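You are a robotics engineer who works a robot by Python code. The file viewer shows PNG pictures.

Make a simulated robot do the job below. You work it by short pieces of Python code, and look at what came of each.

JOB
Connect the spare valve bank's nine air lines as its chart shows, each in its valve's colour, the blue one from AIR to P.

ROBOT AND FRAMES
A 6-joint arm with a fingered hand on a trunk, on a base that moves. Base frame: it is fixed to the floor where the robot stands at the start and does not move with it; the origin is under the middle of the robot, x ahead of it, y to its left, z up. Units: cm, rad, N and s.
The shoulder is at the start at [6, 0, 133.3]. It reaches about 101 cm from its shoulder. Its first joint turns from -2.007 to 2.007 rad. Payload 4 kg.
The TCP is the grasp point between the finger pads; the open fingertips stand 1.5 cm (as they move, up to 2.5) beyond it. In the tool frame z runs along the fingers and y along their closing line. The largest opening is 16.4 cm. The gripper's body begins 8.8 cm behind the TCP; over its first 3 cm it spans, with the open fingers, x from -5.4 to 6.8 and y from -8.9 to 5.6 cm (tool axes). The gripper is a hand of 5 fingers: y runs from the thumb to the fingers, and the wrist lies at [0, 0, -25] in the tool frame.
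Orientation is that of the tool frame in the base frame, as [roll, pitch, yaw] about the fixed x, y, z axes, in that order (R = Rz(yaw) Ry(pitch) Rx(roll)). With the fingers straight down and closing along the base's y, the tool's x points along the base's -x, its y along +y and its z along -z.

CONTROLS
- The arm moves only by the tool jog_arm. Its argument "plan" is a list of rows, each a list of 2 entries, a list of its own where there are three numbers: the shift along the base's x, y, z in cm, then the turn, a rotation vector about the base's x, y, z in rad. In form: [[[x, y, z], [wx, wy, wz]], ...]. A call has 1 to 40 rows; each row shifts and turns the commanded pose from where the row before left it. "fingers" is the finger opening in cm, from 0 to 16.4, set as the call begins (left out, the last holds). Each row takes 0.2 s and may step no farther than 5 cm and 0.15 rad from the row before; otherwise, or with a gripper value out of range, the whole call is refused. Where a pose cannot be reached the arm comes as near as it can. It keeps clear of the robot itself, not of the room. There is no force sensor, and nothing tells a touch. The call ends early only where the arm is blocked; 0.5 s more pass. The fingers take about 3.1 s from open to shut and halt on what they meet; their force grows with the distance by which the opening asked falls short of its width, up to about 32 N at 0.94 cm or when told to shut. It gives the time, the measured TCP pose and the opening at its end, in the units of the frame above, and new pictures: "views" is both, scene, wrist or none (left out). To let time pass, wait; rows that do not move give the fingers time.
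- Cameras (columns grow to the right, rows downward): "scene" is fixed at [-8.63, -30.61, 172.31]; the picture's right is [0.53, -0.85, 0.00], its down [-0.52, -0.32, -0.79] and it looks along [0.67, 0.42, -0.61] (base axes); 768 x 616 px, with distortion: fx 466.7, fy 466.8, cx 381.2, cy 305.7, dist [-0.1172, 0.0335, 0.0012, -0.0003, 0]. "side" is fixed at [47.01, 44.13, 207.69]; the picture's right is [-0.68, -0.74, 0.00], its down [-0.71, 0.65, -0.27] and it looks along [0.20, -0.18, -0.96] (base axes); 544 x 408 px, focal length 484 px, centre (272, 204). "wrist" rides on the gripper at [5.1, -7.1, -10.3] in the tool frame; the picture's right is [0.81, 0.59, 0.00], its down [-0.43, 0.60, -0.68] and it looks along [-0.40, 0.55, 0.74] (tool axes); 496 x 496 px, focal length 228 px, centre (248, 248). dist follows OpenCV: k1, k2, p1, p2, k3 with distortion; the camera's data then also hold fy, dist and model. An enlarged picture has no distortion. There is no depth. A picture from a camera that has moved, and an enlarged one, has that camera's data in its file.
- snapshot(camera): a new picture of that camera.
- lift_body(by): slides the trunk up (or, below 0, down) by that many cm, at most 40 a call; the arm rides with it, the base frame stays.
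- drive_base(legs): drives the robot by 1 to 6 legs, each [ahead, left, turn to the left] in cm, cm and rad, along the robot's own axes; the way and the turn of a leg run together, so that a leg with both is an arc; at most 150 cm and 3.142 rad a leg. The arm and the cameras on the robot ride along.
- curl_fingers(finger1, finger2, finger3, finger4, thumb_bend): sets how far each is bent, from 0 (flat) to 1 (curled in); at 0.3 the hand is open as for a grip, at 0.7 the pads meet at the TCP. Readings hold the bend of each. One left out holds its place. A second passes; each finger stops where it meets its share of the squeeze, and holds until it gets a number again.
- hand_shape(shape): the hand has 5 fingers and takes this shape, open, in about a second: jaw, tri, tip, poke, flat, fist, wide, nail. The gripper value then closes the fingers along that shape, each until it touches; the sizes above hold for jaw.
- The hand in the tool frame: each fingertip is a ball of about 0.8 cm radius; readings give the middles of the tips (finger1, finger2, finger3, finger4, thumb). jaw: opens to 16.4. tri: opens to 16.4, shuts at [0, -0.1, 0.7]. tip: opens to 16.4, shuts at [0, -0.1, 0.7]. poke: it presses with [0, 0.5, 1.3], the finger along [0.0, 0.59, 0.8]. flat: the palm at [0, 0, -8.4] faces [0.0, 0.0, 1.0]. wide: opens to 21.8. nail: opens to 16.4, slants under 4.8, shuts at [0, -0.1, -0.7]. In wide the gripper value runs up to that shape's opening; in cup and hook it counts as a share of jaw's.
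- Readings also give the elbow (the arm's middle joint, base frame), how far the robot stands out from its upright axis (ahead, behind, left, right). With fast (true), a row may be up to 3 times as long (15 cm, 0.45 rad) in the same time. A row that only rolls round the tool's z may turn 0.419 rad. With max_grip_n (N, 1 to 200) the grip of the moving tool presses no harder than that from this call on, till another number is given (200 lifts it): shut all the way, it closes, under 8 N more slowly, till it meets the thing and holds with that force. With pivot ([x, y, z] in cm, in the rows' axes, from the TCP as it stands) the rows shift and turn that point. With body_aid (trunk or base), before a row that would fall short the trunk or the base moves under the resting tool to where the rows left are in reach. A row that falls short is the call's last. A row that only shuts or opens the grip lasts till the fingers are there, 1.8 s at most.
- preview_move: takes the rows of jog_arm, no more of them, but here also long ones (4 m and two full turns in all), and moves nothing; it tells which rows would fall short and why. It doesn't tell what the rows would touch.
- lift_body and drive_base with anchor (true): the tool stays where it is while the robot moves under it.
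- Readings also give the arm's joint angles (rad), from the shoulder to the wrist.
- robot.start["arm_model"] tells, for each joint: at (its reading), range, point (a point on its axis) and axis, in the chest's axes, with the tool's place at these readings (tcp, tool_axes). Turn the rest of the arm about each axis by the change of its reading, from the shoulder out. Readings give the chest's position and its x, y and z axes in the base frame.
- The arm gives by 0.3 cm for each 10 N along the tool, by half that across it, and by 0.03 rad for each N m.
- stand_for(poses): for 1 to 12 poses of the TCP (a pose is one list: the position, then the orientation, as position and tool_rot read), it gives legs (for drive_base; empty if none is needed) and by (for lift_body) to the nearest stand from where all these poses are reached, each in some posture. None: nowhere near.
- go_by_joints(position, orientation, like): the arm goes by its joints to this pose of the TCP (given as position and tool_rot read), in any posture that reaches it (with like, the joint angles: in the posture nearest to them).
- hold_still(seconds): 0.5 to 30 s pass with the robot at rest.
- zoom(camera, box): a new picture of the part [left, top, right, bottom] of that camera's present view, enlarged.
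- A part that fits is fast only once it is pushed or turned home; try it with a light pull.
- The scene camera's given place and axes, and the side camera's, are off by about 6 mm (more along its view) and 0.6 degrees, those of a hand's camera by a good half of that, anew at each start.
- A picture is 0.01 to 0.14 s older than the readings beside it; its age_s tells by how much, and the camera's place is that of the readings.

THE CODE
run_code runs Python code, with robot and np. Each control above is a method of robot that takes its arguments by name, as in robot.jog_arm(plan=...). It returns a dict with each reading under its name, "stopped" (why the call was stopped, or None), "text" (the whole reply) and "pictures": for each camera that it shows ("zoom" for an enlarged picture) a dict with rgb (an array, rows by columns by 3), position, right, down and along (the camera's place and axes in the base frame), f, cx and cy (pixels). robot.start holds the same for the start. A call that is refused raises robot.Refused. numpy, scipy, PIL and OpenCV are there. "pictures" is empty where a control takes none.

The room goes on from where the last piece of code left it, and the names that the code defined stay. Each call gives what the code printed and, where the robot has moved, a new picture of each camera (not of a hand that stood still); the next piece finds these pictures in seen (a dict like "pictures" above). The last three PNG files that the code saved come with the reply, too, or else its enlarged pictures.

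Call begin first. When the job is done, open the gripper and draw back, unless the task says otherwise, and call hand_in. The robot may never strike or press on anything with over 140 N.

Request:
begin()

```text
The code runs in /workdir/runs/start0.
t: 0.0
position: [29.46, 30.97, 140.94]
tool_rot: [-3.141, 0.0, -3.141]
gripper_width: 16.38
shape: jaw
bend: [0.3, 0.3, 0.3, 0.3, 0.3]
fingertips: [[8.48, -2.84, 0.73], [5.23, 7.22, 0.67], [-5.28, 7.31, 0.74], [-8.5, -2.68, 0.74], [-0.07, -9.06, 0.74]]
joint angles: [-0.92, -0.162, 0.0, 1.895, 0.0, 1.408, -0.651]
elbow: [4.92, -1.65, 168.86]
trunk travel left (down, up): [-86.1, 12.9]
robot x, y, heading: [0.26, 0.16, 0.002]
stands out: [39.1, 30.8, 39.5, 30.8]
chest position: [0.01, 0.19, 133.23]
chest axes: [[1.0, 0.0, -0.0002], [0.0, 1.0, -0.0015], [0.0002, 0.0015, 1.0]]
at 0 s; pictures: scene, wrist, side
```

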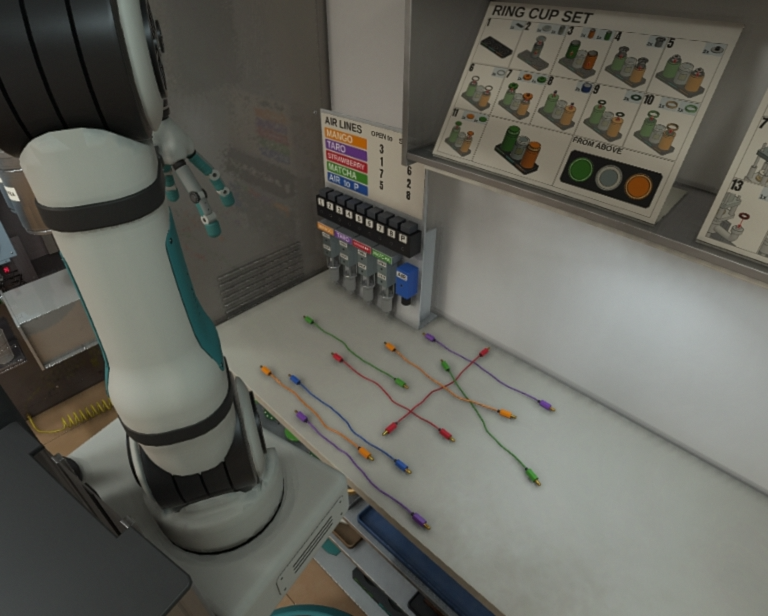

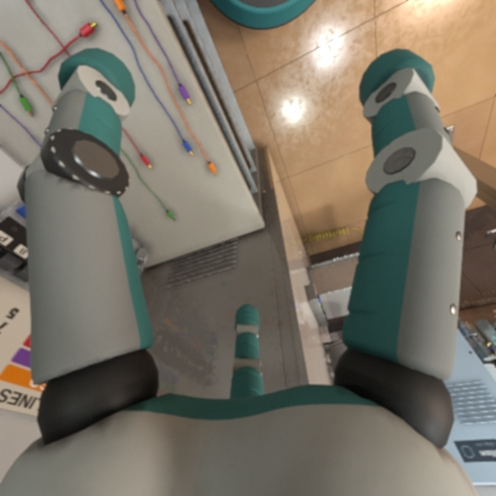

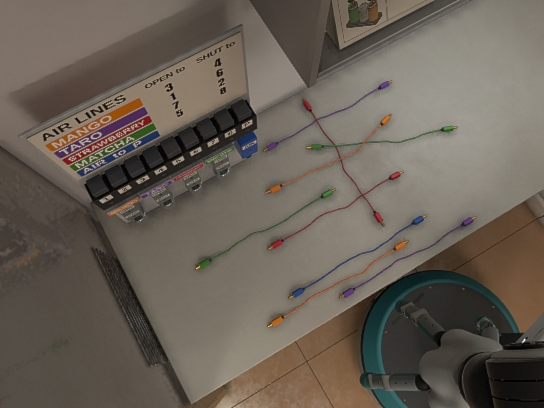

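```python
from PIL import Image
import json
print(robot.start.keys())
print(robot.start['arm_model'])
for k,v in robot.start['pictures'].items():
    print(k,{a:b for a,b in v.items() if a!='rgb'})
z1=robot.zoom(camera='scene',box=[300,180,450,330])
z2=robot.zoom(camera='scene',box=[300,95,440,235])
z3=robot.zoom(camera='side',box=[70,80,280,240])
print({a:b for a,b in z1['pictures']['zoom'].items() if a!='rgb'}, z1['pictures']['zoom']['rgb'].shape)
```

```text
dict_keys(['stopped', 'text', 't', 'position', 'tool_rot', 'gripper_width', 'shape', 'bend', 'fingertips', 'joint angles', 'elbow', 'trunk travel left (down, up)', 'robot x, y, heading', 'stands out', 'chest position', 'chest axes', 'pictures', 'arm_model'])
{'at': [-0.92014, -0.16214, 0.0, 1.8956, -0.0007, 1.40796, -0.65083], 'range': [[-1.95477, 1.95477], [-0.31416, 2.70526], [0.0, 0.0], [0.03491, 2.56563], [-2.86234, 2.86234], [-1.41372, 1.41372], [-3.00197, 3.00197]], 'point': [[5.97, -0.19, -9.97], [5.97, -0.21, 0.03], [4.94, -1.58, 10.48], [4.84, -1.73, 35.47], [12.96, 8.92, 37.24], [29.39, 30.51, 32.83], [29.4, 30.52, 25.83]], 'axis': [[0.0002, 0.0015, -1.0], [-0.7956, 0.6058, 0.0008], [0.0, 0.0, 0.0], [-0.7956, 0.6058, 0.0008], [0.5978, 0.7854, -0.1605], [-0.7957, 0.6057, 0.0], [0.001, 0.0013, -1.0]], 'slides': [False, False, False, False, False, False, False], 'tcp': [29.42, 30.54, 7.83], 'tool_axes': [[-1.0, -0.0002, -0.001], [-0.0002, 1.0, 0.0013], [0.001, 0.0013, -1.0]]}
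scene {'position': array([ -8.63, -30.61, 172.31]), 'right': array([ 0.5273, -0.8497,  0.    ]), 'down': array([-0.5164, -0.3204, -0.7941]), 'along': array([ 0.6748,  0.4187, -0.6078]), 'f': 466.7, 'cx': 381.2, 'cy': 305.7, 'fy': 466.8, 'dist': array([-0.1172,  0.0335,  0.0012, -0.0003,  0.    ]), 'model': 'radial', 'age_s': 0.065}
wrist {'position': array([ 24.42,  23.85, 151.33]), 'right': array([-8.091e-01,  5.875e-01, -8.000e-04]), 'down': array([0.4321, 0.5961, 0.6767]), 'along': array([ 0.3981,  0.5472, -0.7362]), 'f': 227.6, 'cx': 248.0, 'cy': 248.0, 'age_s': 0.063}
side {'position': array([ 47.01,  44.13, 207.69]), 'right': array([-0.6763, -0.7366,  0.    ]), 'down': array([-0.7098,  0.6517, -0.2671]), 'along': array([ 0.1967, -0.1806, -0.9637]), 'f': 483.5, 'cx': 272.0, 'cy': 204.0, 'age_s': 0.072}
{'position': array([ -8.63, -30.61, 172.31]), 'right': array([ 0.5273, -0.8497,  0.    ]), 'down': array([-0.5164, -0.3204, -0.7941]), 'along': array([ 0.6748,  0.4187, -0.6078]), 'f': 1890.5, 'cx': 409.5, 'cy': 515.6, 'age_s': 0.065} (614, 768, 3)
at 0 s; pictures: 002_zoom.png, 003_zoom.png, 004_zoom.png
```

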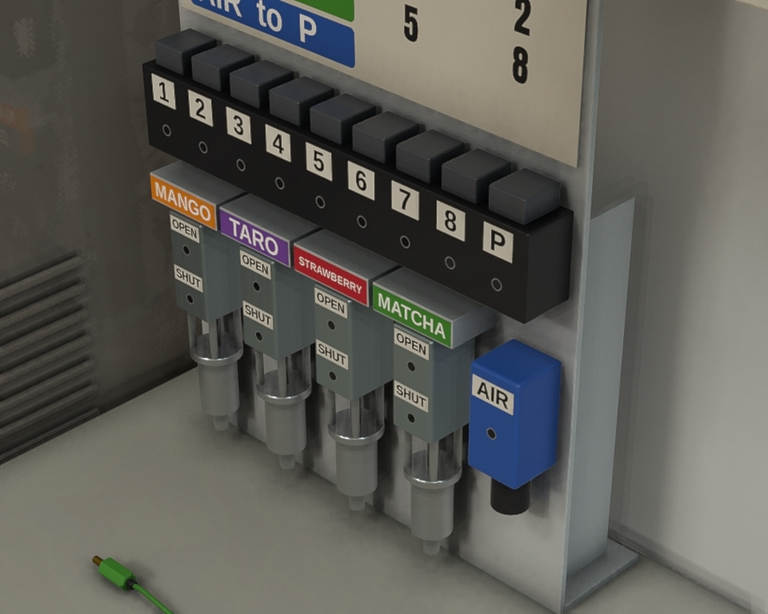

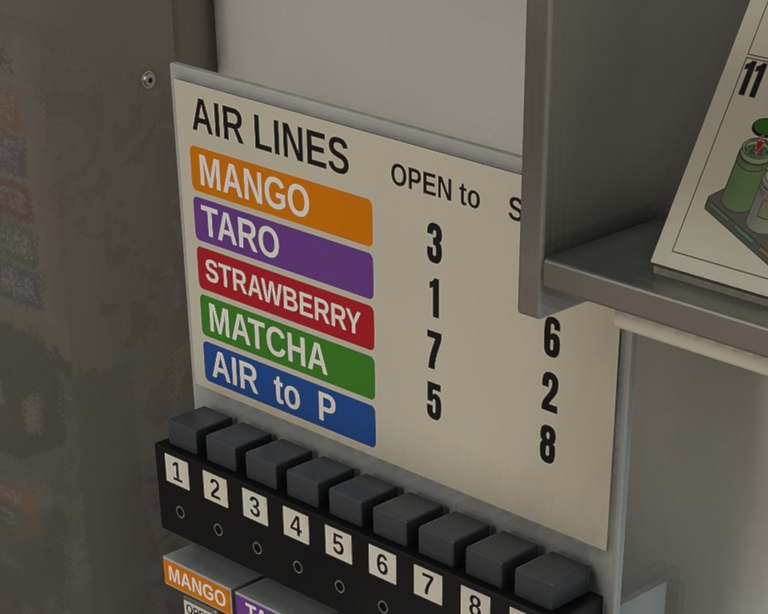

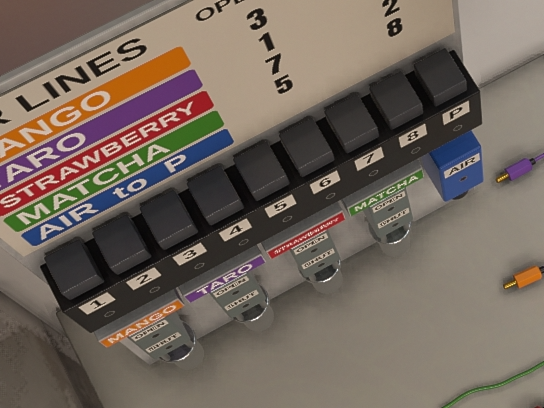

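```python
z4=robot.zoom(camera='side',box=[180,170,420,350])
z5=robot.zoom(camera='side',box=[250,60,490,240])
z6=robot.zoom(camera='scene',box=[370,420,470,500])
```

```text
at 0 s; pictures: 005_zoom.png, 006_zoom.png, 007_zoom.png
```

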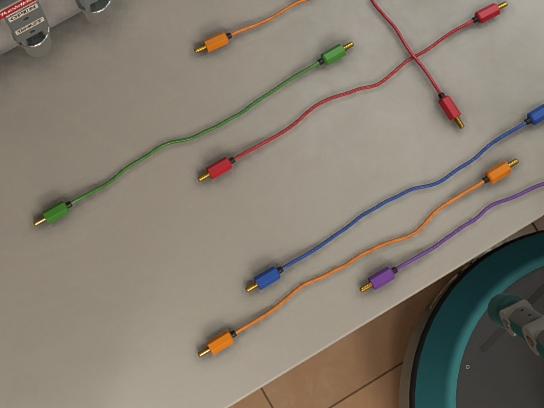

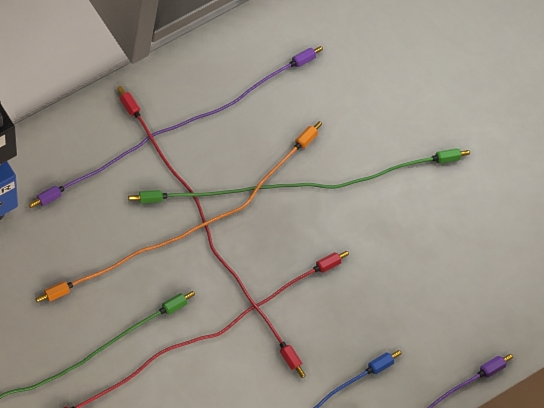

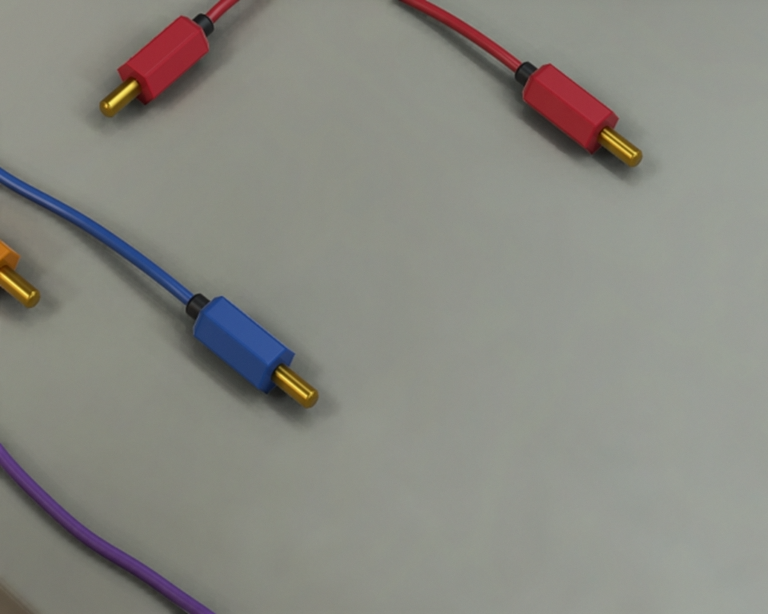

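```python
import cv2
from scipy.spatial.transform import Rotation as Rot
np.set_printoptions(precision=2,suppress=True,linewidth=160)
def cam_R(c): return np.array([c['right'],c['down'],c['along']],float)
def ray(c,u,v):
    if 'dist' in c and c.get('dist') is not None:
        K=np.array([[c['f'],0,c['cx']],[0,c.get('fy',c['f']),c['cy']],[0,0,1]])
        p=cv2.undistortPointsIter(np.array([[[u,v]]],float),K,np.array(c['dist'],float),None,None,(3,50,1e-9))[0,0]
    else: p=np.array([(u-c['cx'])/c['f'],(v-c['cy'])/c.get('fy',c['f'])])
    d=cam_R(c).T@np.array([p[0],p[1],1]); return np.array(c['position'],float),d/np.linalg.norm(d)
def proj(c,P):
    q=cam_R(c)@(np.array(P,float)-c['position']); x,y=q[0]/q[2],q[1]/q[2]
    if 'dist' in c and c.get('dist') is not None:
        k1,k2,p1,p2,k3=c['dist']; r2=x*x+y*y; s=1+k1*r2+k2*r2*r2+k3*r2**3
        x,y=x*s+2*p1*x*y+p2*(r2+2*x*x), y*s+p1*(r2+2*y*y)+2*p2*x*y
    return np.array([c['cx']+c['f']*x,c['cy']+c.get('fy',c['f'])*y])
def tri(rays):
    A=np.zeros((3,3));b=np.zeros(3)
    for o,d in rays:
        M=np.eye(3)-np.outer(d,d);A+=M;b+=M@o
    P=np.linalg.solve(A,b)
    return P,[float(np.linalg.norm(np.cross(P-o,d))) for o,d in rays]
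def onz(c,u,v,z):
    o,d=ray(c,u,v); return o+d*(z-o[2])/d[2]
Z=lambda r:r['pictures']['zoom']
a,b=Z(z1),Z(z3)
pa={'1':(166.5,130),'2':(203,147),'3':(241,165),'4':(280,183),'5':(320,202),'6':(362,222),'7':(405,242),'8':(450,263),'P':(496.5,285),'AIR':(491,434)}
pb={'1':(109,314),'2':(154,292),'3':(199,269),'4':(243,247),'5':(286,224),'6':(330,202),'7':(373,180),'8':(416,150),'P':(457,128),'AIR':(465,178)}
for k in pa: print(k,*tri([ray(a,*pa[k]),ray(b,*pb[k])]))
s=robot.start['pictures']
for n,(p,q) in {'g1':((308,320),(204,264)),'g1b':((401,383),(328,193)),'blue':((402,466),(418,219)),'pur':((421,521),(468,221)),'or':((266,371),(277,321)),'pur2':((545,405),(384,85)),'gr2':((533,476),(450,129))}.items():
    print(n,*tri([ray(s['scene'],*p),ray(s['side'],*q)]))
```

```text
1 [ 89.21  50.61 111.23] [0.20838946407423697, 0.20838946407426806]
2 [ 88.27  46.72 111.26] [0.1220453441238775, 0.12204534412388926]
3 [ 87.35  42.76 111.28] [0.083397933837313, 0.08339793383731393]
4 [ 86.42  38.85 111.33] [0.014734982090931104, 0.014734982090949473]
5 [ 85.57  34.96 111.35] [0.012242663819889834, 0.012242663819912831]
6 [ 84.61  31.   111.38] [0.033221044675604494, 0.03322104467558772]
7 [ 83.67  27.07 111.46] [0.06386704321298531, 0.06386704321301051]
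8 [ 82.96  22.91 111.65] [0.23993620998132528, 0.23993620998133444]
P [ 82.14  19.03 111.64] [0.22610715717128696, 0.22610715717129043]
AIR [ 81.97  18.93 100.38] [0.2849318455225338, 0.2849318455225005]
g1 [71.97 44.83 84.2 ] [0.35063415017676725, 0.35063415017675764]
g1b [64.09  8.27 84.67] [0.27679139899434074, 0.27679139899433286]
blue [43.07 -4.12 84.67] [0.27980815139701115, 0.2798081513970081]
pur [ 33.99 -13.47  84.68] [0.10979449779702322, 0.1097944977970152]
or [48.97 40.62 84.52] [0.23771003700533586, 0.23771003700532986]
pur2 [ 76.24 -25.72  84.59] [0.3068882396983443, 0.3068882396983169]
gr2 [ 54.66 -29.23  85.25] [0.043397531457666005, 0.04339753145766333]
at 0 s; pictures: none, as the robot has not moved
```

```python
def show(r):
    print('t',r['t'],'pos',r['position'],'rot',r['tool_rot'],'w',r['gripper_width'],'stop',r['stopped'])
    print('  bend',r['bend'],'tips',r['fingertips'])
    print('  q',r['joint angles'])
sd=s['side']; sc=s['scene']
for n,p in {'corner':(192,402),'edge':(528,200),'back':(260,105),'back2':(400,36),'left':(100,240)}.items(): print(n,onz(sd,*p,84))
for sh in ['tri','tip','nail']:
    r=robot.hand_shape(shape=sh); print(sh); show(r)
    r=robot.jog_arm(plan=[[[0,0,0],[0,0,0]]]*3,fingers=3.0); r=robot.hold_still(seconds=2); show(r)
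    w=robot.snapshot(camera='wrist')['pictures']['wrist']['rgb']
    z=Z(robot.zoom(camera='scene',box=[130,100,290,260]))['rgb']
    z_=Z(robot.zoom(camera='side',box=[330,270,514,408]))['rgb']
    im=Image.new('RGB',(496+768+544,614)); im.paste(Image.fromarray(w),(0,0)); im.paste(Image.fromarray(z),(496,0)); im.paste(Image.fromarray(z_),(496+768,0)); im.save(f'sh_{sh}.png')
```

```text
corner [49.08 68.12 84.  ]
edge [ 27.   -29.97  84.  ]
back [95.84  3.89 84.  ]
back2 [ 84.55 -41.38  84.  ]
left [95.35 60.47 84.  ]
tri
t 0.9 pos [29.46, 30.98, 140.97] rot [-3.139, 0.0, -3.141] w 16.38 stop None
  bend [0.0, 0.3, 0.3, 0.0, 0.22] tips [[11.14, -3.57, -0.94], [5.23, 7.22, 0.67], [-5.28, 7.31, 0.74], [-11.08, -3.58, -0.89], [-0.07, -9.06, 0.74]]
  q [-0.92, -0.162, 0.0, 1.894, -0.002, 1.41, -0.651]
t 7.0 pos [29.46, 30.88, 140.99] rot [-3.139, 0.0, -3.141] w 3.02 stop None
  bend [0.0, 0.63, 0.63, 0.0, 0.62] tips [[11.29, -3.75, -1.06], [1.29, 1.82, 0.74], [-1.28, 1.84, 0.68], [-11.33, -3.67, -1.09], [0.0, -2.36, 0.61]]
  q [-0.92, -0.166, 0.0, 1.897, -0.002, 1.41, -0.651]
tip
t 8.0 pos [29.46, 30.88, 140.99] rot [-3.139, 0.0, -3.141] w 15.71 stop None
  bend [0.0, 0.31, 0.31, 0.0, 0.32] tips [[11.29, -3.75, -1.06], [5.19, 7.15, 0.75], [-5.22, 7.08, 0.73], [-11.33, -3.67, -1.09], [-0.04, -8.89, 0.78]]
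  q [-0.92, -0.166, 0.0, 1.897, -0.002, 1.41, -0.651]
t 13.4 pos [29.46, 30.88, 140.99] rot [-3.139, 0.0, -3.141] w 2.79 stop None
  bend [0.0, 0.63, 0.63, 0.0, 0.63] tips [[11.29, -3.75, -1.06], [1.29, 1.79, 0.76], [-1.38, 1.75, 0.72], [-11.33, -3.67, -1.09], [0.02, -2.27, 0.73]]
  q [-0.92, -0.166, 0.0, 1.897, -0.002, 1.41, -0.651]
nail
t 14.3 pos [29.46, 30.88, 140.99] rot [-3.139, 0.0, -3.141] w 15.44 stop None
  bend [0.0, 0.31, 0.31, 0.0, 0.32] tips [[11.29, -3.75, -1.06], [5.21, 7.08, 0.72], [-5.19, 7.08, 0.65], [-11.33, -3.67, -1.09], [0.05, -8.83, 0.71]]
  q [-0.92, -0.166, 0.0, 1.897, -0.002, 1.41, -0.651]
t 19.6 pos [29.46, 30.88, 140.99] rot [-3.139, 0.0, -3.141] w 2.96 stop None
  bend [0.0, 0.68, 0.68, 0.0, 0.57] tips [[11.34, -3.73, -1.03], [1.22, 1.91, -0.67], [-1.28, 1.9, -0.68], [-11.28, -3.7, -1.15], [-0.02, -2.26, -0.64]]
  q [-0.92, -0.166, 0.0, 1.897, -0.002, 1.41, -0.651]
at 20 s; pictures: scene, wrist, side, sh_tri.png, sh_tip.png, sh_nail.png
```

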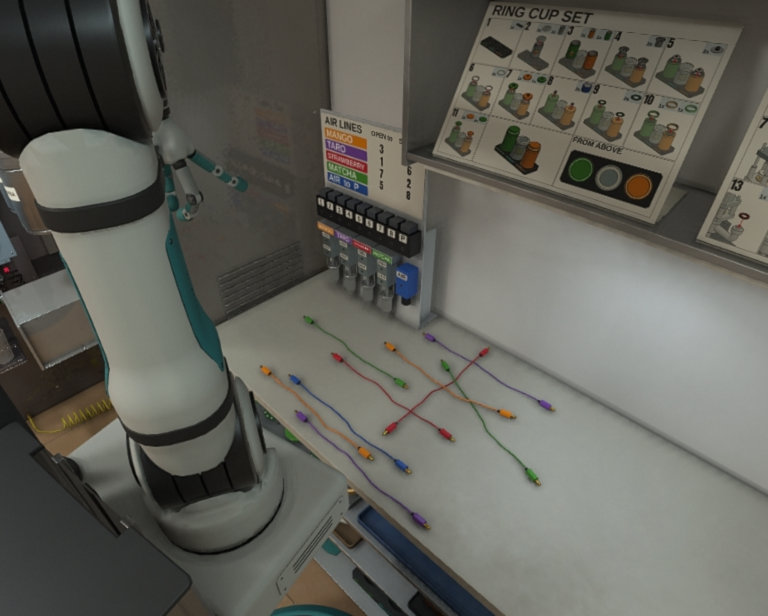

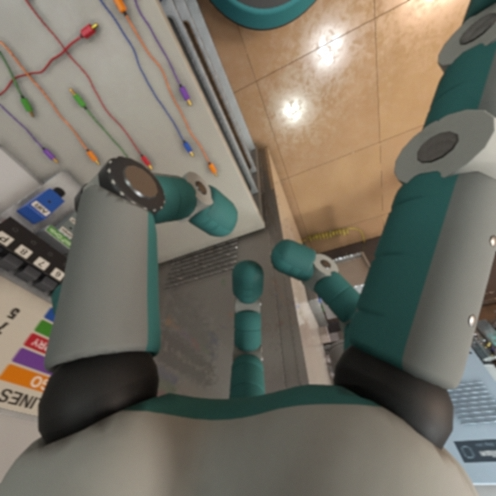

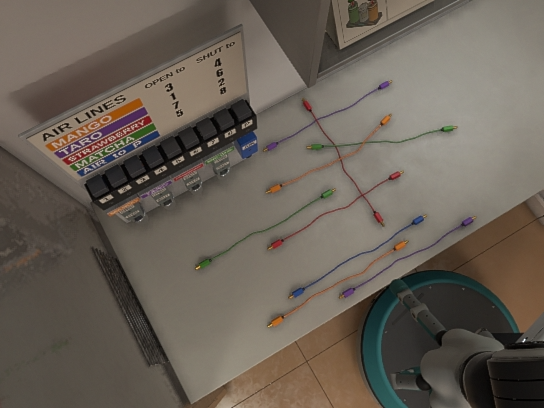

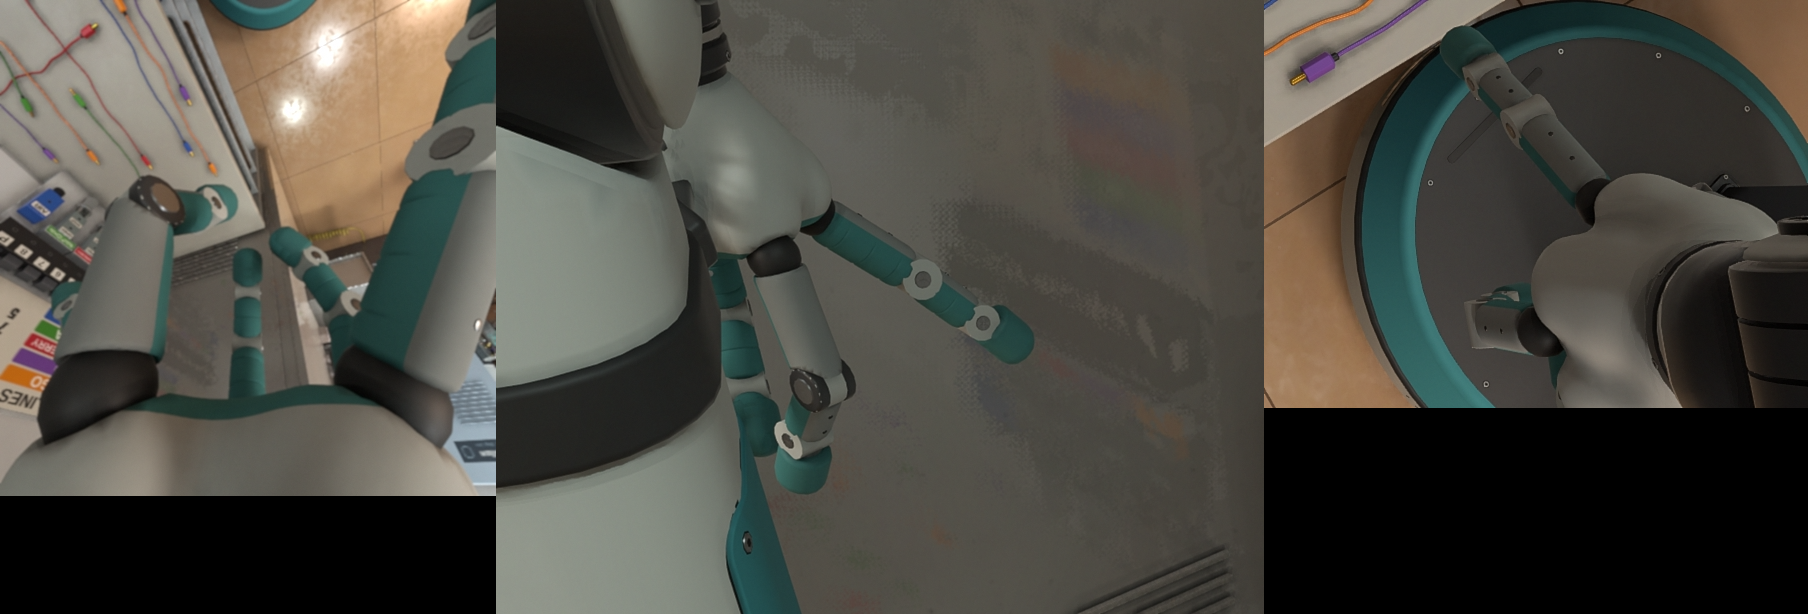

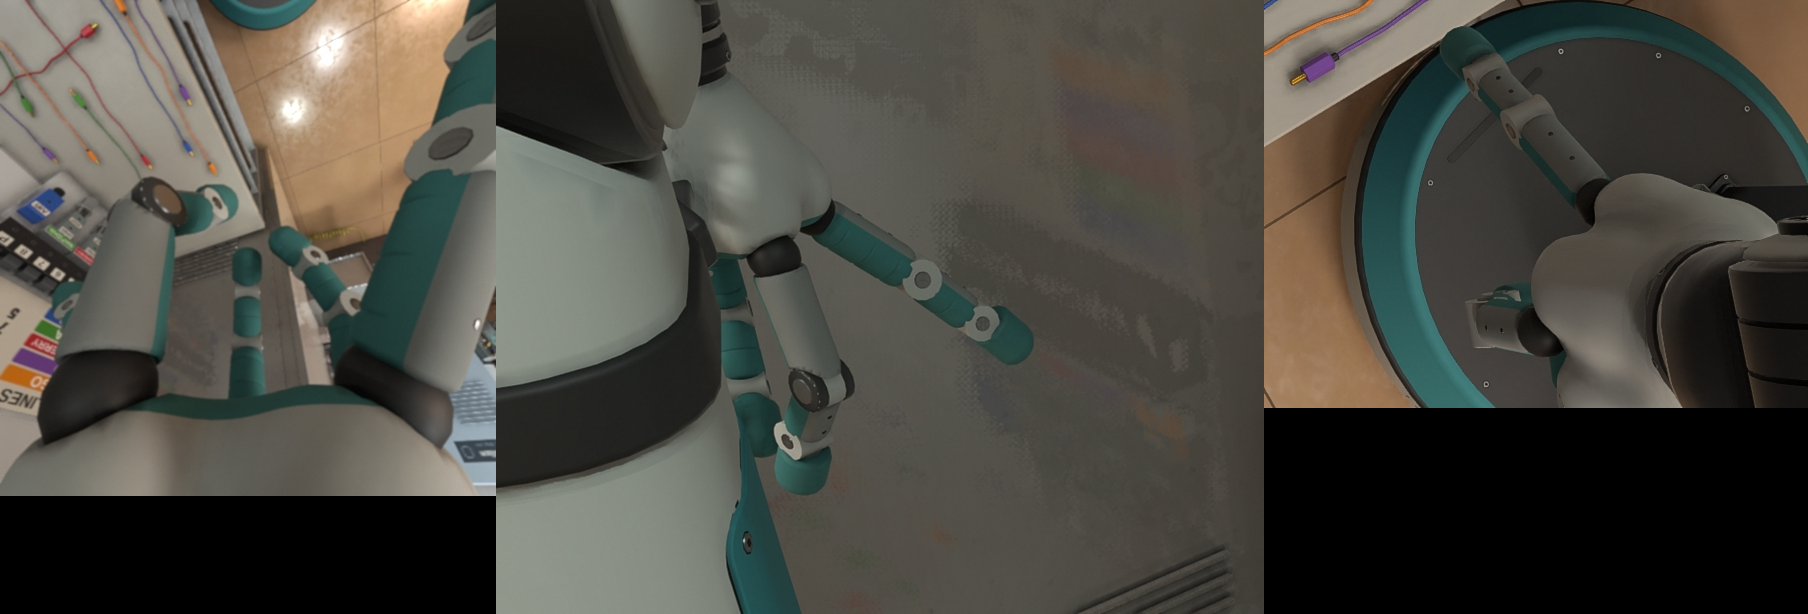

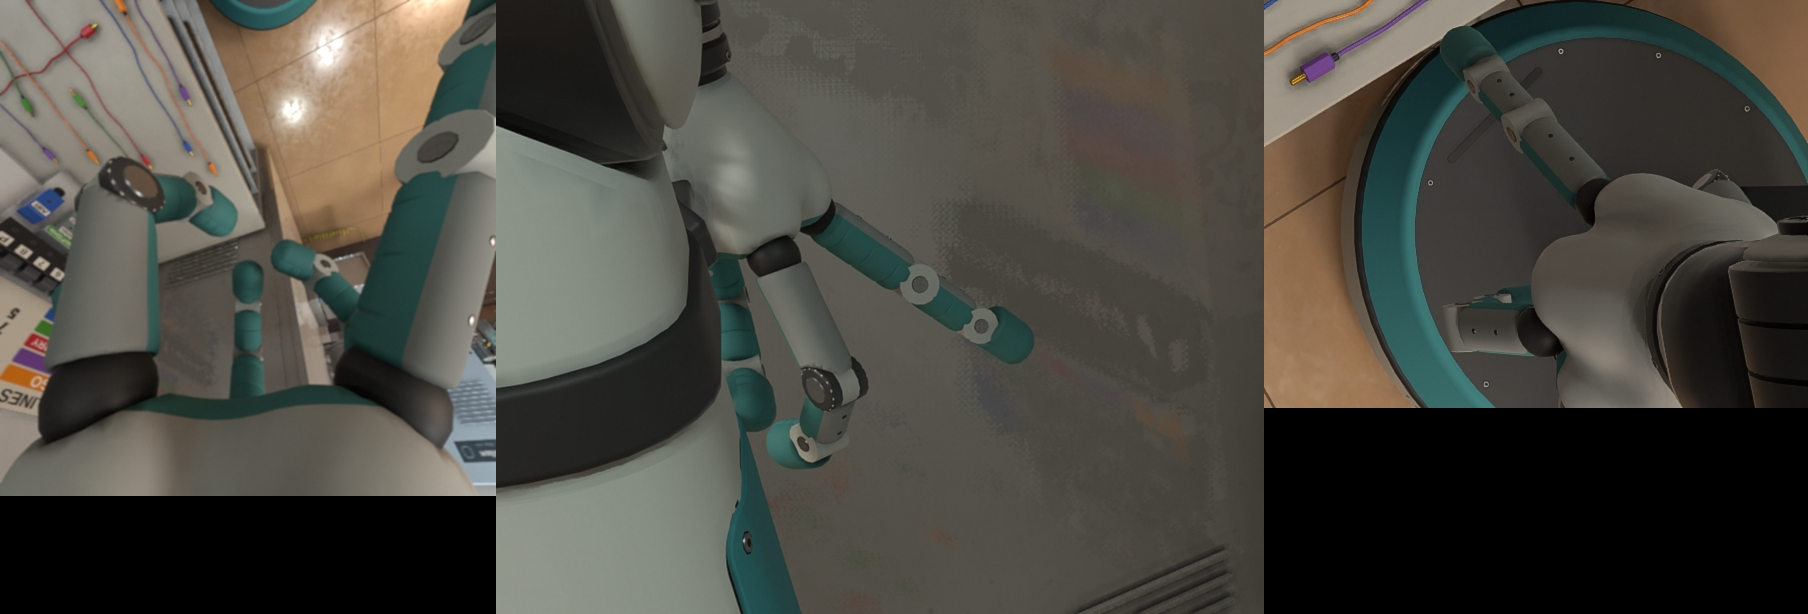

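```python
import time
r=robot.hand_shape(shape='jaw')
tab={}
for b_ in [0,0.1,0.2,0.3,0.4,0.5,0.55,0.6,0.65,0.7,0.75,0.8,0.9,1.0]:
    r=robot.curl_fingers(finger1=0.3,finger2=b_,finger3=0.3,finger4=0.3,thumb_bend=0.3)
    r=robot.hold_still(seconds=0.5)
    t_=np.array(r['fingertips'][1]); tab[b_]=t_
    print(b_,r['bend'],t_, 'r=%.2f'%(t_[:2]@[np.cos(np.radians(54)),np.sin(np.radians(54))]))
print(r['text'])
r=robot.hand_shape(shape='jaw')
print('shelf',tri([ray(sc,405,165),ray(sd,310,86)]))
za=Z(robot.zoom(camera='scene',box=[315,215,425,303]))
zb=Z(robot.zoom(camera='side',box=[85,150,185,235]))
zc=Z(robot.zoom(camera='side',box=[175,110,275,195]))
```

```text
0 [0.3, 0.06, 0.3, 0.3, 0.15] [ 6.92  9.4  -1.03] r=11.67
0.1 [0.3, 0.1, 0.3, 0.3, 0.17] [ 6.7   9.28 -0.82] r=11.45
0.2 [0.3, 0.2, 0.3, 0.3, 0.19] [ 5.99  8.28 -0.01] r=10.22
0.3 [0.3, 0.3, 0.3, 0.3, 0.3] [5.32 7.3  0.69] r=9.03
0.4 [0.3, 0.4, 0.3, 0.3, 0.3] [4.11 5.62 0.71] r=6.96
0.5 [0.3, 0.49, 0.3, 0.3, 0.31] [3.   3.95 0.66] r=4.96
0.55 [0.3, 0.55, 0.3, 0.3, 0.31] [2.36 3.05 0.73] r=3.85
0.6 [0.3, 0.6, 0.3, 0.3, 0.31] [1.74 2.3  0.71] r=2.88
0.65 [0.3, 0.65, 0.3, 0.3, 0.31] [1.02 1.51 0.69] r=1.82
0.7 [0.3, 0.7, 0.3, 0.3, 0.31] [0.51 0.51 0.67] r=0.71
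0.75 [0.3, 0.75, 0.3, 0.3, 0.32] [-0.04  0.    0.01] r=-0.02
0.8 [0.3, 0.8, 0.3, 0.3, 0.31] [-0.46 -0.76 -0.74] r=-0.89
0.9 [0.3, 0.9, 0.3, 0.3, 0.31] [-1.14 -1.37 -2.72] r=-1.78
1.0 [0.3, 1.0, 0.3, 0.3, 0.31] [-1.3  -1.7  -4.76] r=-2.14
t: 40.7
position: [29.46, 30.88, 140.99]
tool_rot: [-3.139, 0.0, -3.141]
gripper_width: 9.17
shape: fingers
bend: [0.3, 1.0, 0.3, 0.3, 0.31]
fingertips: [[8.58, -2.78, 0.64], [-1.3, -1.7, -4.76], [-5.33, 7.24, 0.73], [-8.59, -2.85, 0.68], [0.06, -9.23, 0.63]]
joint angles: [-0.92, -0.166, 0.0, 1.897, -0.002, 1.41, -0.651]
elbow: [4.81, -1.54, 168.92]
trunk travel left (down, up): [-86.1, 12.9]
robot x, y, heading: [0.26, 0.16, 0.002]
stands out: [39.2, 30.8, 39.3, 30.8]
chest position: [0.01, 0.19, 133.23]
chest axes: [[1.0, 0.0, -0.0002], [0.0, 1.0, -0.0015], [0.0002, 0.0015, 1.0]]
shelf (array([ 71.48,  13.42, 138.25]), [0.013634080240929613, 0.013634080240937369])
at 42 s; pictures: scene, wrist, side, 057_zoom.png, 058_zoom.png, 059_zoom.png
```

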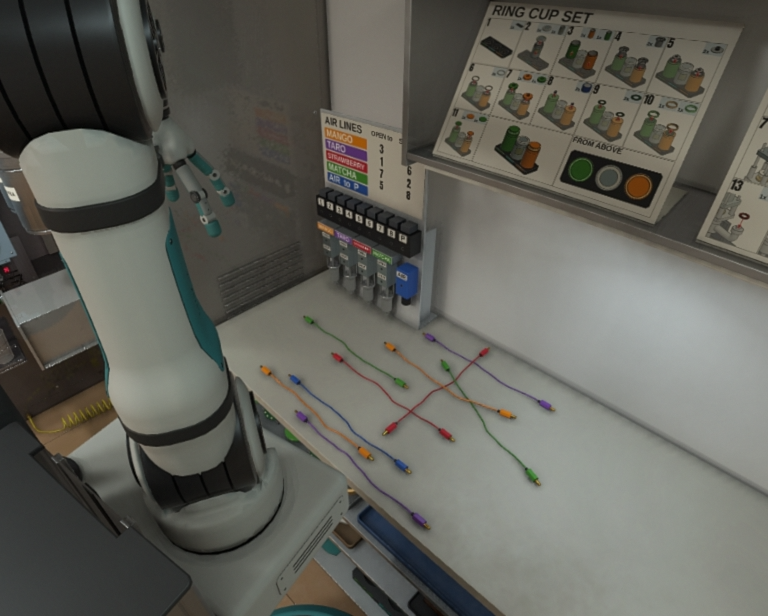

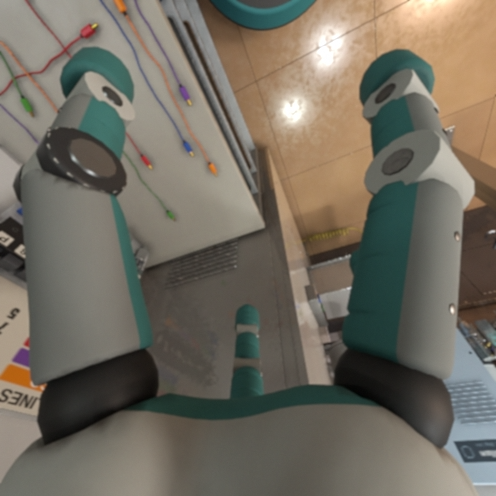

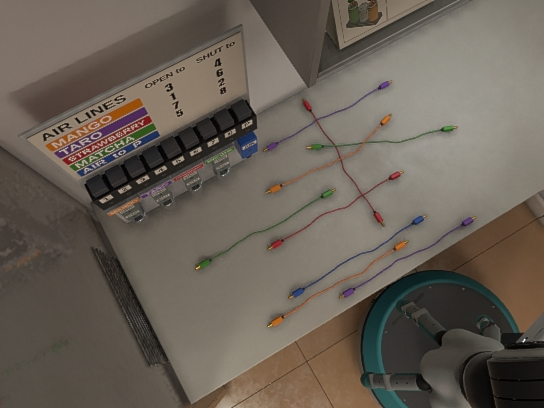

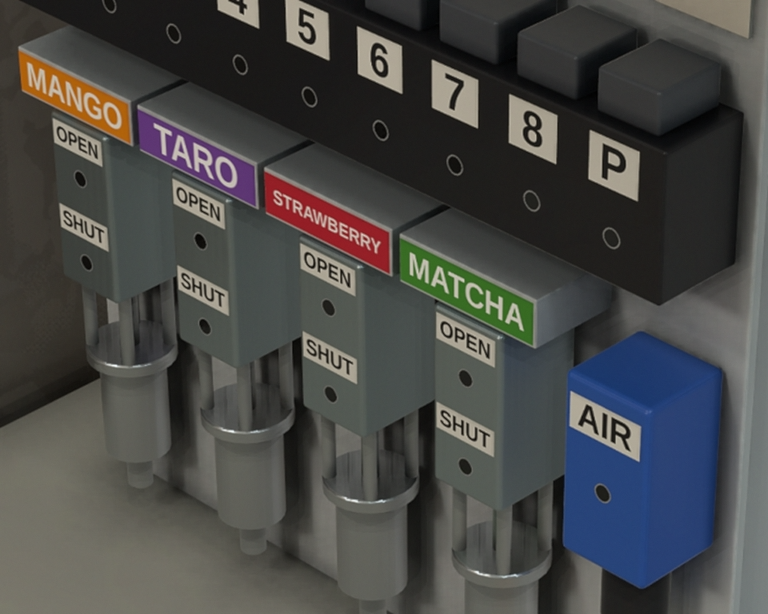

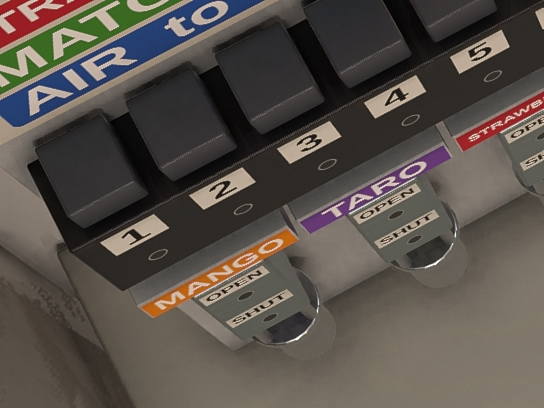

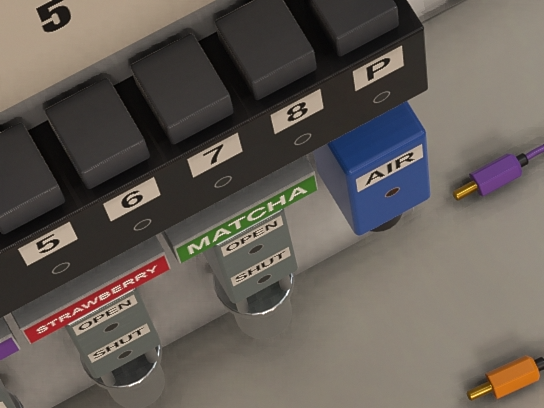

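```python
A={'1':(109,4),'2':(174,34),'3':(240,64.5),'4':(309.5,97),'5':(380.5,130),'6':(455.5,165),'7':(532,201),'8':(611.5,238)}
# correction: labels seen in za are 4..P
A={'2':(109,4),'3':(174,34),'4':(240,64.5),'5':(309.5,97),'6':(380.5,130),'7':(455.5,165),'8':(532,201),'P':(611.5,238),
   'MO':(80.5,179),'MS':(87,262),'TO':(200.5,241),'TS':(205,326),'SO':(328.5,308),'SS':(331,394),'GO':(465.5,378),'GS':(465,466),'AIR':(602,493)}
B={'1':(158.5,255),'2':(243.5,209),'3':(327.5,164),'4':(410,120),'5':(492,76),'MO':(246,296),'MS':(270,317),'TO':(395,214),'TS':(414,240)}
C={'5':(61,268),'6':(142.5,225),'7':(223,182),'8':(302.5,139),'P':(381,97),'SO':(111,328),'SS':(124,355.5),'GO':(256,249),'GS':(264,279),'AIR':(392.5,192)}
port0={}
for k in ['1']+list(A):
    rs=[ray(za,*A[k])] if k in A else [ray(a,*pa[k])]
    rs.append(ray(zb,*B[k]) if k in B else ray(zc,*C[k]))
    port0[k],e=tri(rs)
d_=port0['1']-port0['P']; ang=np.arctan2(-d_[0],d_[1]); print('ang',ang)
U=np.array([np.cos(ang),np.sin(ang),0]);V=np.array([-np.sin(ang),np.cos(ang),0]);ZZ=np.array([0,0,1.])
Wm=np.array([U,V,ZZ])
for k,p in port0.items(): print(k,p,Wm@p)
# plug dims
c=Z(z6)
for n,p in {'tip':(314,400),'front':(281,372),'rear':(207,314),'boot':(192,302),'sideA':(262,322),'sideB':(228,364)}.items(): print(n,onz(c,*p,84.6))
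print('px/cm',c['f']/((onz(c,250,340,84.6)-c['position'])@c['along']))
print(Wm@np.array([71.48,13.42,138.25]),Wm@onz(sd,192,402,84),Wm@onz(sd,100,240,84),Wm@onz(sd,400,36,84))
am=robot.start['arm_model']
def fk_all(q,chest=(0.01,0.19,133.23),cax=np.eye(3)):
    R=np.eye(3);t=np.zeros(3);pts=[];axs=[]
    for i in range(7):
        ax=np.array(am['axis'][i]);p=np.array(am['point'][i])
        pts.append(R@p+t);axs.append(R@ax)
        if i==2: continue
        Ri=Rot.from_rotvec(ax/np.linalg.norm(ax)*(q[i]-am['at'][i])).as_matrix()
        t=t+R@(p-Ri@p);R=R@Ri
    C_=np.array(cax).T
    return C_@(R@np.array(am['tcp'])+t)+chest, C_@R@np.array(am['tool_axes']).T, [C_@p+chest for p in pts],[C_@x for x in axs]
print(fk_all(r['joint angles'])[:2]); print(fk_all([0,0,0,0,0,0,0]))
```

```text
ang -0.21955103050675656
1 [ 89.15  50.57 111.26] [ 76.    68.77 111.26]
2 [ 88.3   46.6  111.25] [ 76.03  64.71 111.25]
3 [ 87.42  42.64 111.32] [ 76.03  60.65 111.32]
4 [ 86.52  38.72 111.4 ] [ 76.02  56.63 111.4 ]
5 [ 85.66  34.77 111.43] [ 76.03  52.59 111.43]
6 [ 84.71  30.81 111.54] [ 75.97  48.52 111.54]
7 [ 83.85  26.86 111.57] [ 75.99  44.47 111.57]
8 [ 82.98  22.92 111.62] [ 76.    40.45 111.62]
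P [ 82.11  19.01 111.68] [ 76.    36.43 111.68]
MO [ 88.89  49.38 101.84] [ 76.    67.56 101.84]
MS [88.92 49.39 97.61] [76.03 67.57 97.61]
TO [ 87.22  41.69 101.94] [ 76.04  59.69 101.94]
TS [87.19 41.72 97.68] [76.01 59.71 97.68]
SO [ 85.44  33.99 102.04] [ 75.99  51.79 102.04]
SS [85.47 34.02 97.79] [76.01 51.82 97.79]
GO [ 83.72  26.28 102.21] [ 75.99  43.88 102.21]
GS [83.73 26.3  97.95] [75.99 43.9  97.95]
AIR [ 82.08  19.01 100.29] [ 75.97  36.43 100.29]
tip [42.39 -6.41 84.6 ]
front [42.68 -5.17 84.6 ]
rear [43.2 -2.4 84.6]
boot [43.32 -1.82 84.6 ]
sideA [43.82 -3.9  84.6 ]
sideB [42.1  -3.75 84.6 ]
px/cm 34.46233779367017
[ 66.84  28.67 138.25] [33.06 77.18 84.  ] [79.89 79.79 84.  ] [ 91.53 -21.97  84.  ]
(array([ 29.39,  30.61, 141.15]), array([[-1., -0.,  0.],
       [-0.,  1.,  0.],
       [-0.,  0., -1.]]))
(array([  5.95,  -0.18, 233.96]), array([[ 0., -1., -0.],
       [ 1.,  0., -0.],
       [ 0., -0.,  1.]]), [array([  5.98,   0.  , 123.26]), array([  5.98,  -0.02, 133.26]), array([  5.98,  -0.04, 143.85]), array([  9.87,  -0.07, 168.54]), array([  5.97,  -0.09, 181.47]), array([  5.95,  -0.13, 208.96]), array([  5.95,  -0.15, 215.96])], [array([ 0.,  0., -1.]), array([0., 1., 0.]), array([0., 0., 0.]), array([0., 1., 0.]), array([-0., -0.,  1.]), array([0., 1., 0.]), array([-0., -0.,  1.])])
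at 42 s; pictures: none, as the robot has not moved
```

```python
from scipy.optimize import least_squares
state={'r':r}
def upd(r): state['r']=r; return r
def Rof(r): return Rot.from_euler('xyz',r['tool_rot']).as_matrix()
def Pof(r): return np.array(r['position'],float)
def W(u,v,z): return U*u+V*v+ZZ*z
def toW(p): return Wm@np.array(p,float)
print(onz(sd,192,402,84), toW(onz(sd,185,408,84)))
# the hand sticks out 39.5 to the left: check the gap to the machine first
print('TCP in W',toW(Pof(r)))
zz=robot.zoom(camera='wrist',box=[200,100,400,300])
zz=robot.zoom(camera='scene',box=[0,250,400,616])
```

```text
[49.08 68.12 84.  ] [32.71 79.23 84.  ]
TCP in W [ 22.02  36.55 140.99]
at 42 s; pictures: 061_zoom.png, 062_zoom.png
```

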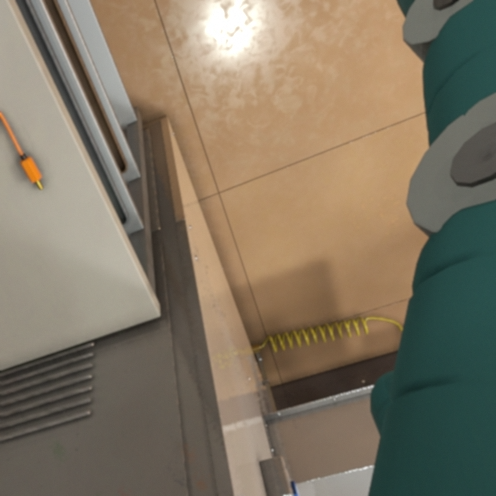

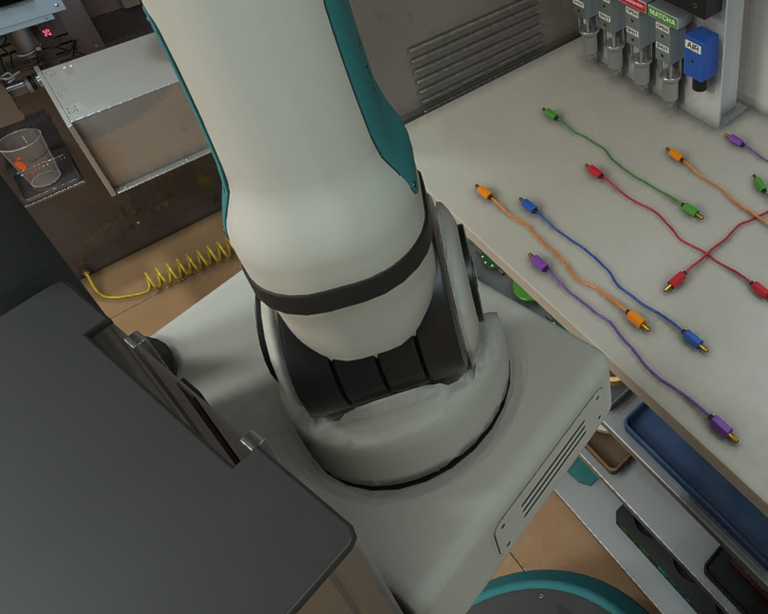

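```python
def rows_to(P0,R0,P1,R1,step=4.0,astep=0.12,nmin=1):
    dP=np.array(P1)-P0; rv=Rot.from_matrix(R1@R0.T).as_rotvec()
    n=max(nmin,int(np.ceil(max(np.linalg.norm(dP)/step,np.linalg.norm(rv)/astep))))
    return [[list(map(float,dP/n)),list(map(float,rv/n))]]*n
def jog(rows,**k):
    for i in range(0,len(rows),40):
        r=upd(robot.jog_arm(plan=rows[i:i+40],**k))
        if r['stopped']: print('STOPPED',r['stopped']); break
    return r
def goto(P,R=None,step=4.0,astep=0.12,**k):
    r=state['r']; R0=Rof(r)
    return jog(rows_to(Pof(r),R0,P,R0 if R is None else R,step,astep),**k)
r=goto(W(40,15,138)); show(r); print(toW(Pof(r)))
d=34*V-1.0*U
r=upd(robot.drive_base(legs=[[float(d[0]),float(d[1]),0]])); print(r['text'])
print({a:b for a,b in r['pictures']['scene'].items() if a!='rgb'})
```

```text
t 43.9 pos [42.58, 5.97, 138.19] rot [-3.141, 0.0, -3.141] w 16.39 stop None
  bend [0.3, 0.3, 0.3, 0.3, 0.3] tips [[8.58, -2.78, 0.64], [5.23, 7.31, 0.65], [-5.33, 7.24, 0.73], [-8.59, -2.85, 0.68], [-0.04, -9.02, 0.72]]
  q [-0.159, -0.204, 0.0, 2.004, 0.0, 1.34, -1.412]
[ 40.26  15.1  138.19]
t: 45.9
position: [49.23, 39.34, 138.18]
tool_rot: [-3.138, -0.001, 3.137]
gripper_width: 16.39
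shape: jaw
bend: [0.3, 0.3, 0.3, 0.3, 0.3]
fingertips: [[8.58, -2.78, 0.64], [5.23, 7.31, 0.65], [-5.33, 7.24, 0.73], [-8.59, -2.85, 0.68], [-0.04, -9.02, 0.72]]
joint angles: [-0.15, -0.206, 0.0, 2.005, 0.0, 1.34, -1.421]
elbow: [9.0, 32.61, 168.6]
trunk travel left (down, up): [-86.1, 12.9]
robot x, y, heading: [6.89, 33.34, -0.001]
stands out: [52.3, 32.3, 30.9, 30.8]
chest position: [6.67, 33.96, 133.36]
chest axes: [[1.0, -0.003, -0.0009], [0.003, 1.0, -0.0039], [0.0009, 0.0039, 1.0]]
{'position': array([ -8.63, -30.61, 172.31]), 'right': array([ 0.53, -0.85,  0.  ]), 'down': array([-0.52, -0.32, -0.79]), 'along': array([ 0.67,  0.42, -0.61]), 'f': 466.7, 'cx': 381.2, 'cy': 305.7, 'fy': 466.8, 'dist': array([-0.12,  0.03,  0.  , -0.  ,  0.  ]), 'model': 'radial', 'age_s': 0.077}
at 46 s; pictures: scene, wrist, side
```

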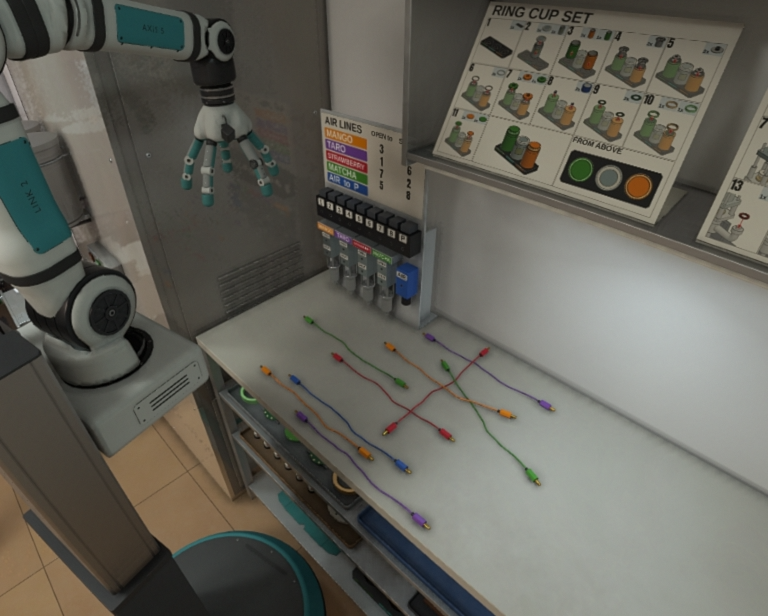

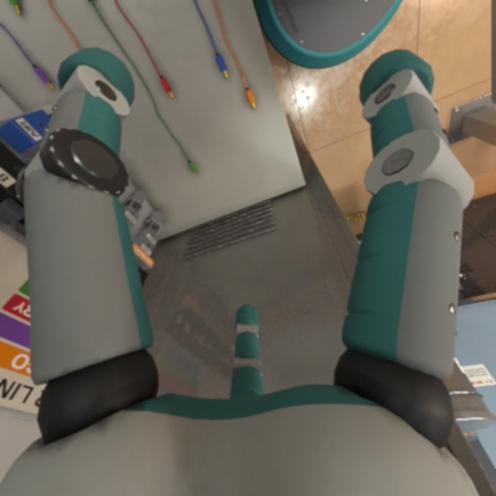

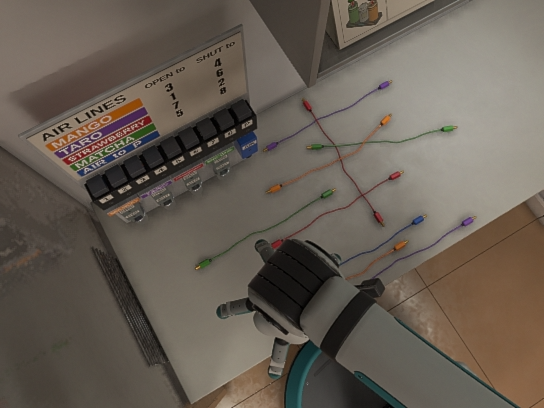

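```python
lo=np.array([x[0] for x in am['range']]);hi=np.array([x[1] for x in am['range']])
idx=[0,1,3,4,5,6]
def ik(P,R,q0=None,chest=None):
    r=state['r']; q0=np.array(r['joint angles'] if q0 is None else q0,float)
    ch=np.array(r['chest position'] if chest is None else chest,float); cax=r['chest axes']
    def f(x):
        q=np.zeros(7);q[idx]=x;p,Rr,_,_=fk_all(q,ch,cax)
        return np.r_[p-P,30*Rot.from_matrix(Rr@R.T).as_rotvec()]
    so=least_squares(f,np.clip(q0[idx],lo[idx]+1e-3,hi[idx]-1e-3),bounds=(lo[idx],hi[idx]))
    q=np.zeros(7);q[idx]=so.x
    return q,float(np.linalg.norm(so.fun))
def Rzx(z,x):
    z=np.array(z,float);z/=np.linalg.norm(z);x=np.array(x,float);x=x-z*(x@z);x/=np.linalg.norm(x)
    return np.array([x,np.cross(z,x),z]).T
Rh=Rzx(U,-ZZ)
print(ik(W(64,45,122),Rh))
r=goto(W(64,45,122),Rh); show(r)
def crop_at(camname,P,half,save=None):
    c={'scene':sc,'side':sd}[camname]; u_,v_=proj(c,P)
    return Z(robot.zoom(camera=camname,box=[float(u_-half*1.25),float(v_-half),float(u_+half*1.25),float(v_+half)]))
def sheet(ims,name,cols=None):
    ims=[i['rgb'] if isinstance(i,dict) else i for i in ims]
    ims=[np.asarray(i) for i in ims]
    cols=cols or len(ims); rws=[ims[i:i+cols] for i in range(0,len(ims),cols)]
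    Wd=max(sum(i.shape[1] for i in rw) for rw in rws); H=sum(max(i.shape[0] for i in rw) for rw in rws)
    im=Image.new('RGB',(Wd,H)); y=0
    for rw in rws:
        x=0
        for i in rw: im.paste(Image.fromarray(i),(x,y)); x+=i.shape[1]
        y+=max(i.shape[0] for i in rw)
    im.save(name)
out=[]
for bs in [(0.3,0.3,0.3,0.3,0.66),(0.66,0.66,0.66,0.66,0.66),(0.66,0.3,0.3,0.66,1.0)]:
    r=upd(robot.curl_fingers(finger1=bs[0],finger2=bs[1],finger3=bs[2],finger4=bs[3],thumb_bend=bs[4])); r=upd(robot.hold_still(seconds=1.5)); show(r)
    out.append(crop_at('side',Pof(r)-8*U,70)); out.append(crop_at('scene',Pof(r)-8*U,60))
    sheet(out[-2:],f'prof{len(out)//2}.png')
```

```text
(array([-0.05,  0.58,  0.  ,  2.34,  0.27, -1.36, -1.63]), 3.949361663442693e-12)
t 50.0 pos [72.18, 29.86, 122.03] rot [-1.441, 1.569, -1.656] w 16.39 stop None
  bend [0.3, 0.3, 0.3, 0.3, 0.3] tips [[8.58, -2.78, 0.64], [5.23, 7.31, 0.65], [-5.33, 7.24, 0.73], [-8.59, -2.85, 0.68], [-0.04, -9.02, 0.72]]
  q [-0.054, 0.578, 0.0, 2.344, -2.868, 1.361, 1.51]
t 53.4 pos [72.26, 29.8, 121.94] rot [-1.859, 1.566, -2.077] w 7.14 stop None
  bend [0.3, 0.3, 0.3, 0.3, 0.66] tips [[8.58, -2.78, 0.64], [5.23, 7.31, 0.65], [-5.33, 7.24, 0.73], [-8.59, -2.85, 0.68], [-0.06, -1.62, 0.7]]
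  q [-0.054, 0.578, 0.0, 2.344, -2.868, 1.36, 1.508]
t 56.2 pos [72.26, 29.8, 121.94] rot [-1.862, 1.567, -2.078] w 0.41 stop None
  bend [0.66, 0.66, 0.66, 0.66, 0.66] tips [[1.6, -0.48, 0.7], [0.98, 1.31, 0.73], [-1.01, 1.32, 0.76], [-1.6, -0.51, 0.67], [-0.06, -1.62, 0.7]]
  q [-0.054, 0.578, 0.0, 2.344, -2.868, 1.36, 1.508]
t 58.9 pos [72.26, 29.8, 121.94] rot [-1.865, 1.565, -2.08] w 4.49 stop None
  bend [0.66, 0.3, 0.3, 0.66, 1.0] tips [[1.6, -0.48, 0.7], [5.27, 7.36, 0.64], [-5.25, 7.28, 0.73], [-1.6, -0.51, 0.67], [-0.02, 2.8, -4.0]]
  q [-0.054, 0.578, 0.0, 2.344, -2.868, 1.36, 1.508]
at 59 s; pictures: scene, wrist, side, prof1.png, prof2.png, prof3.png
```

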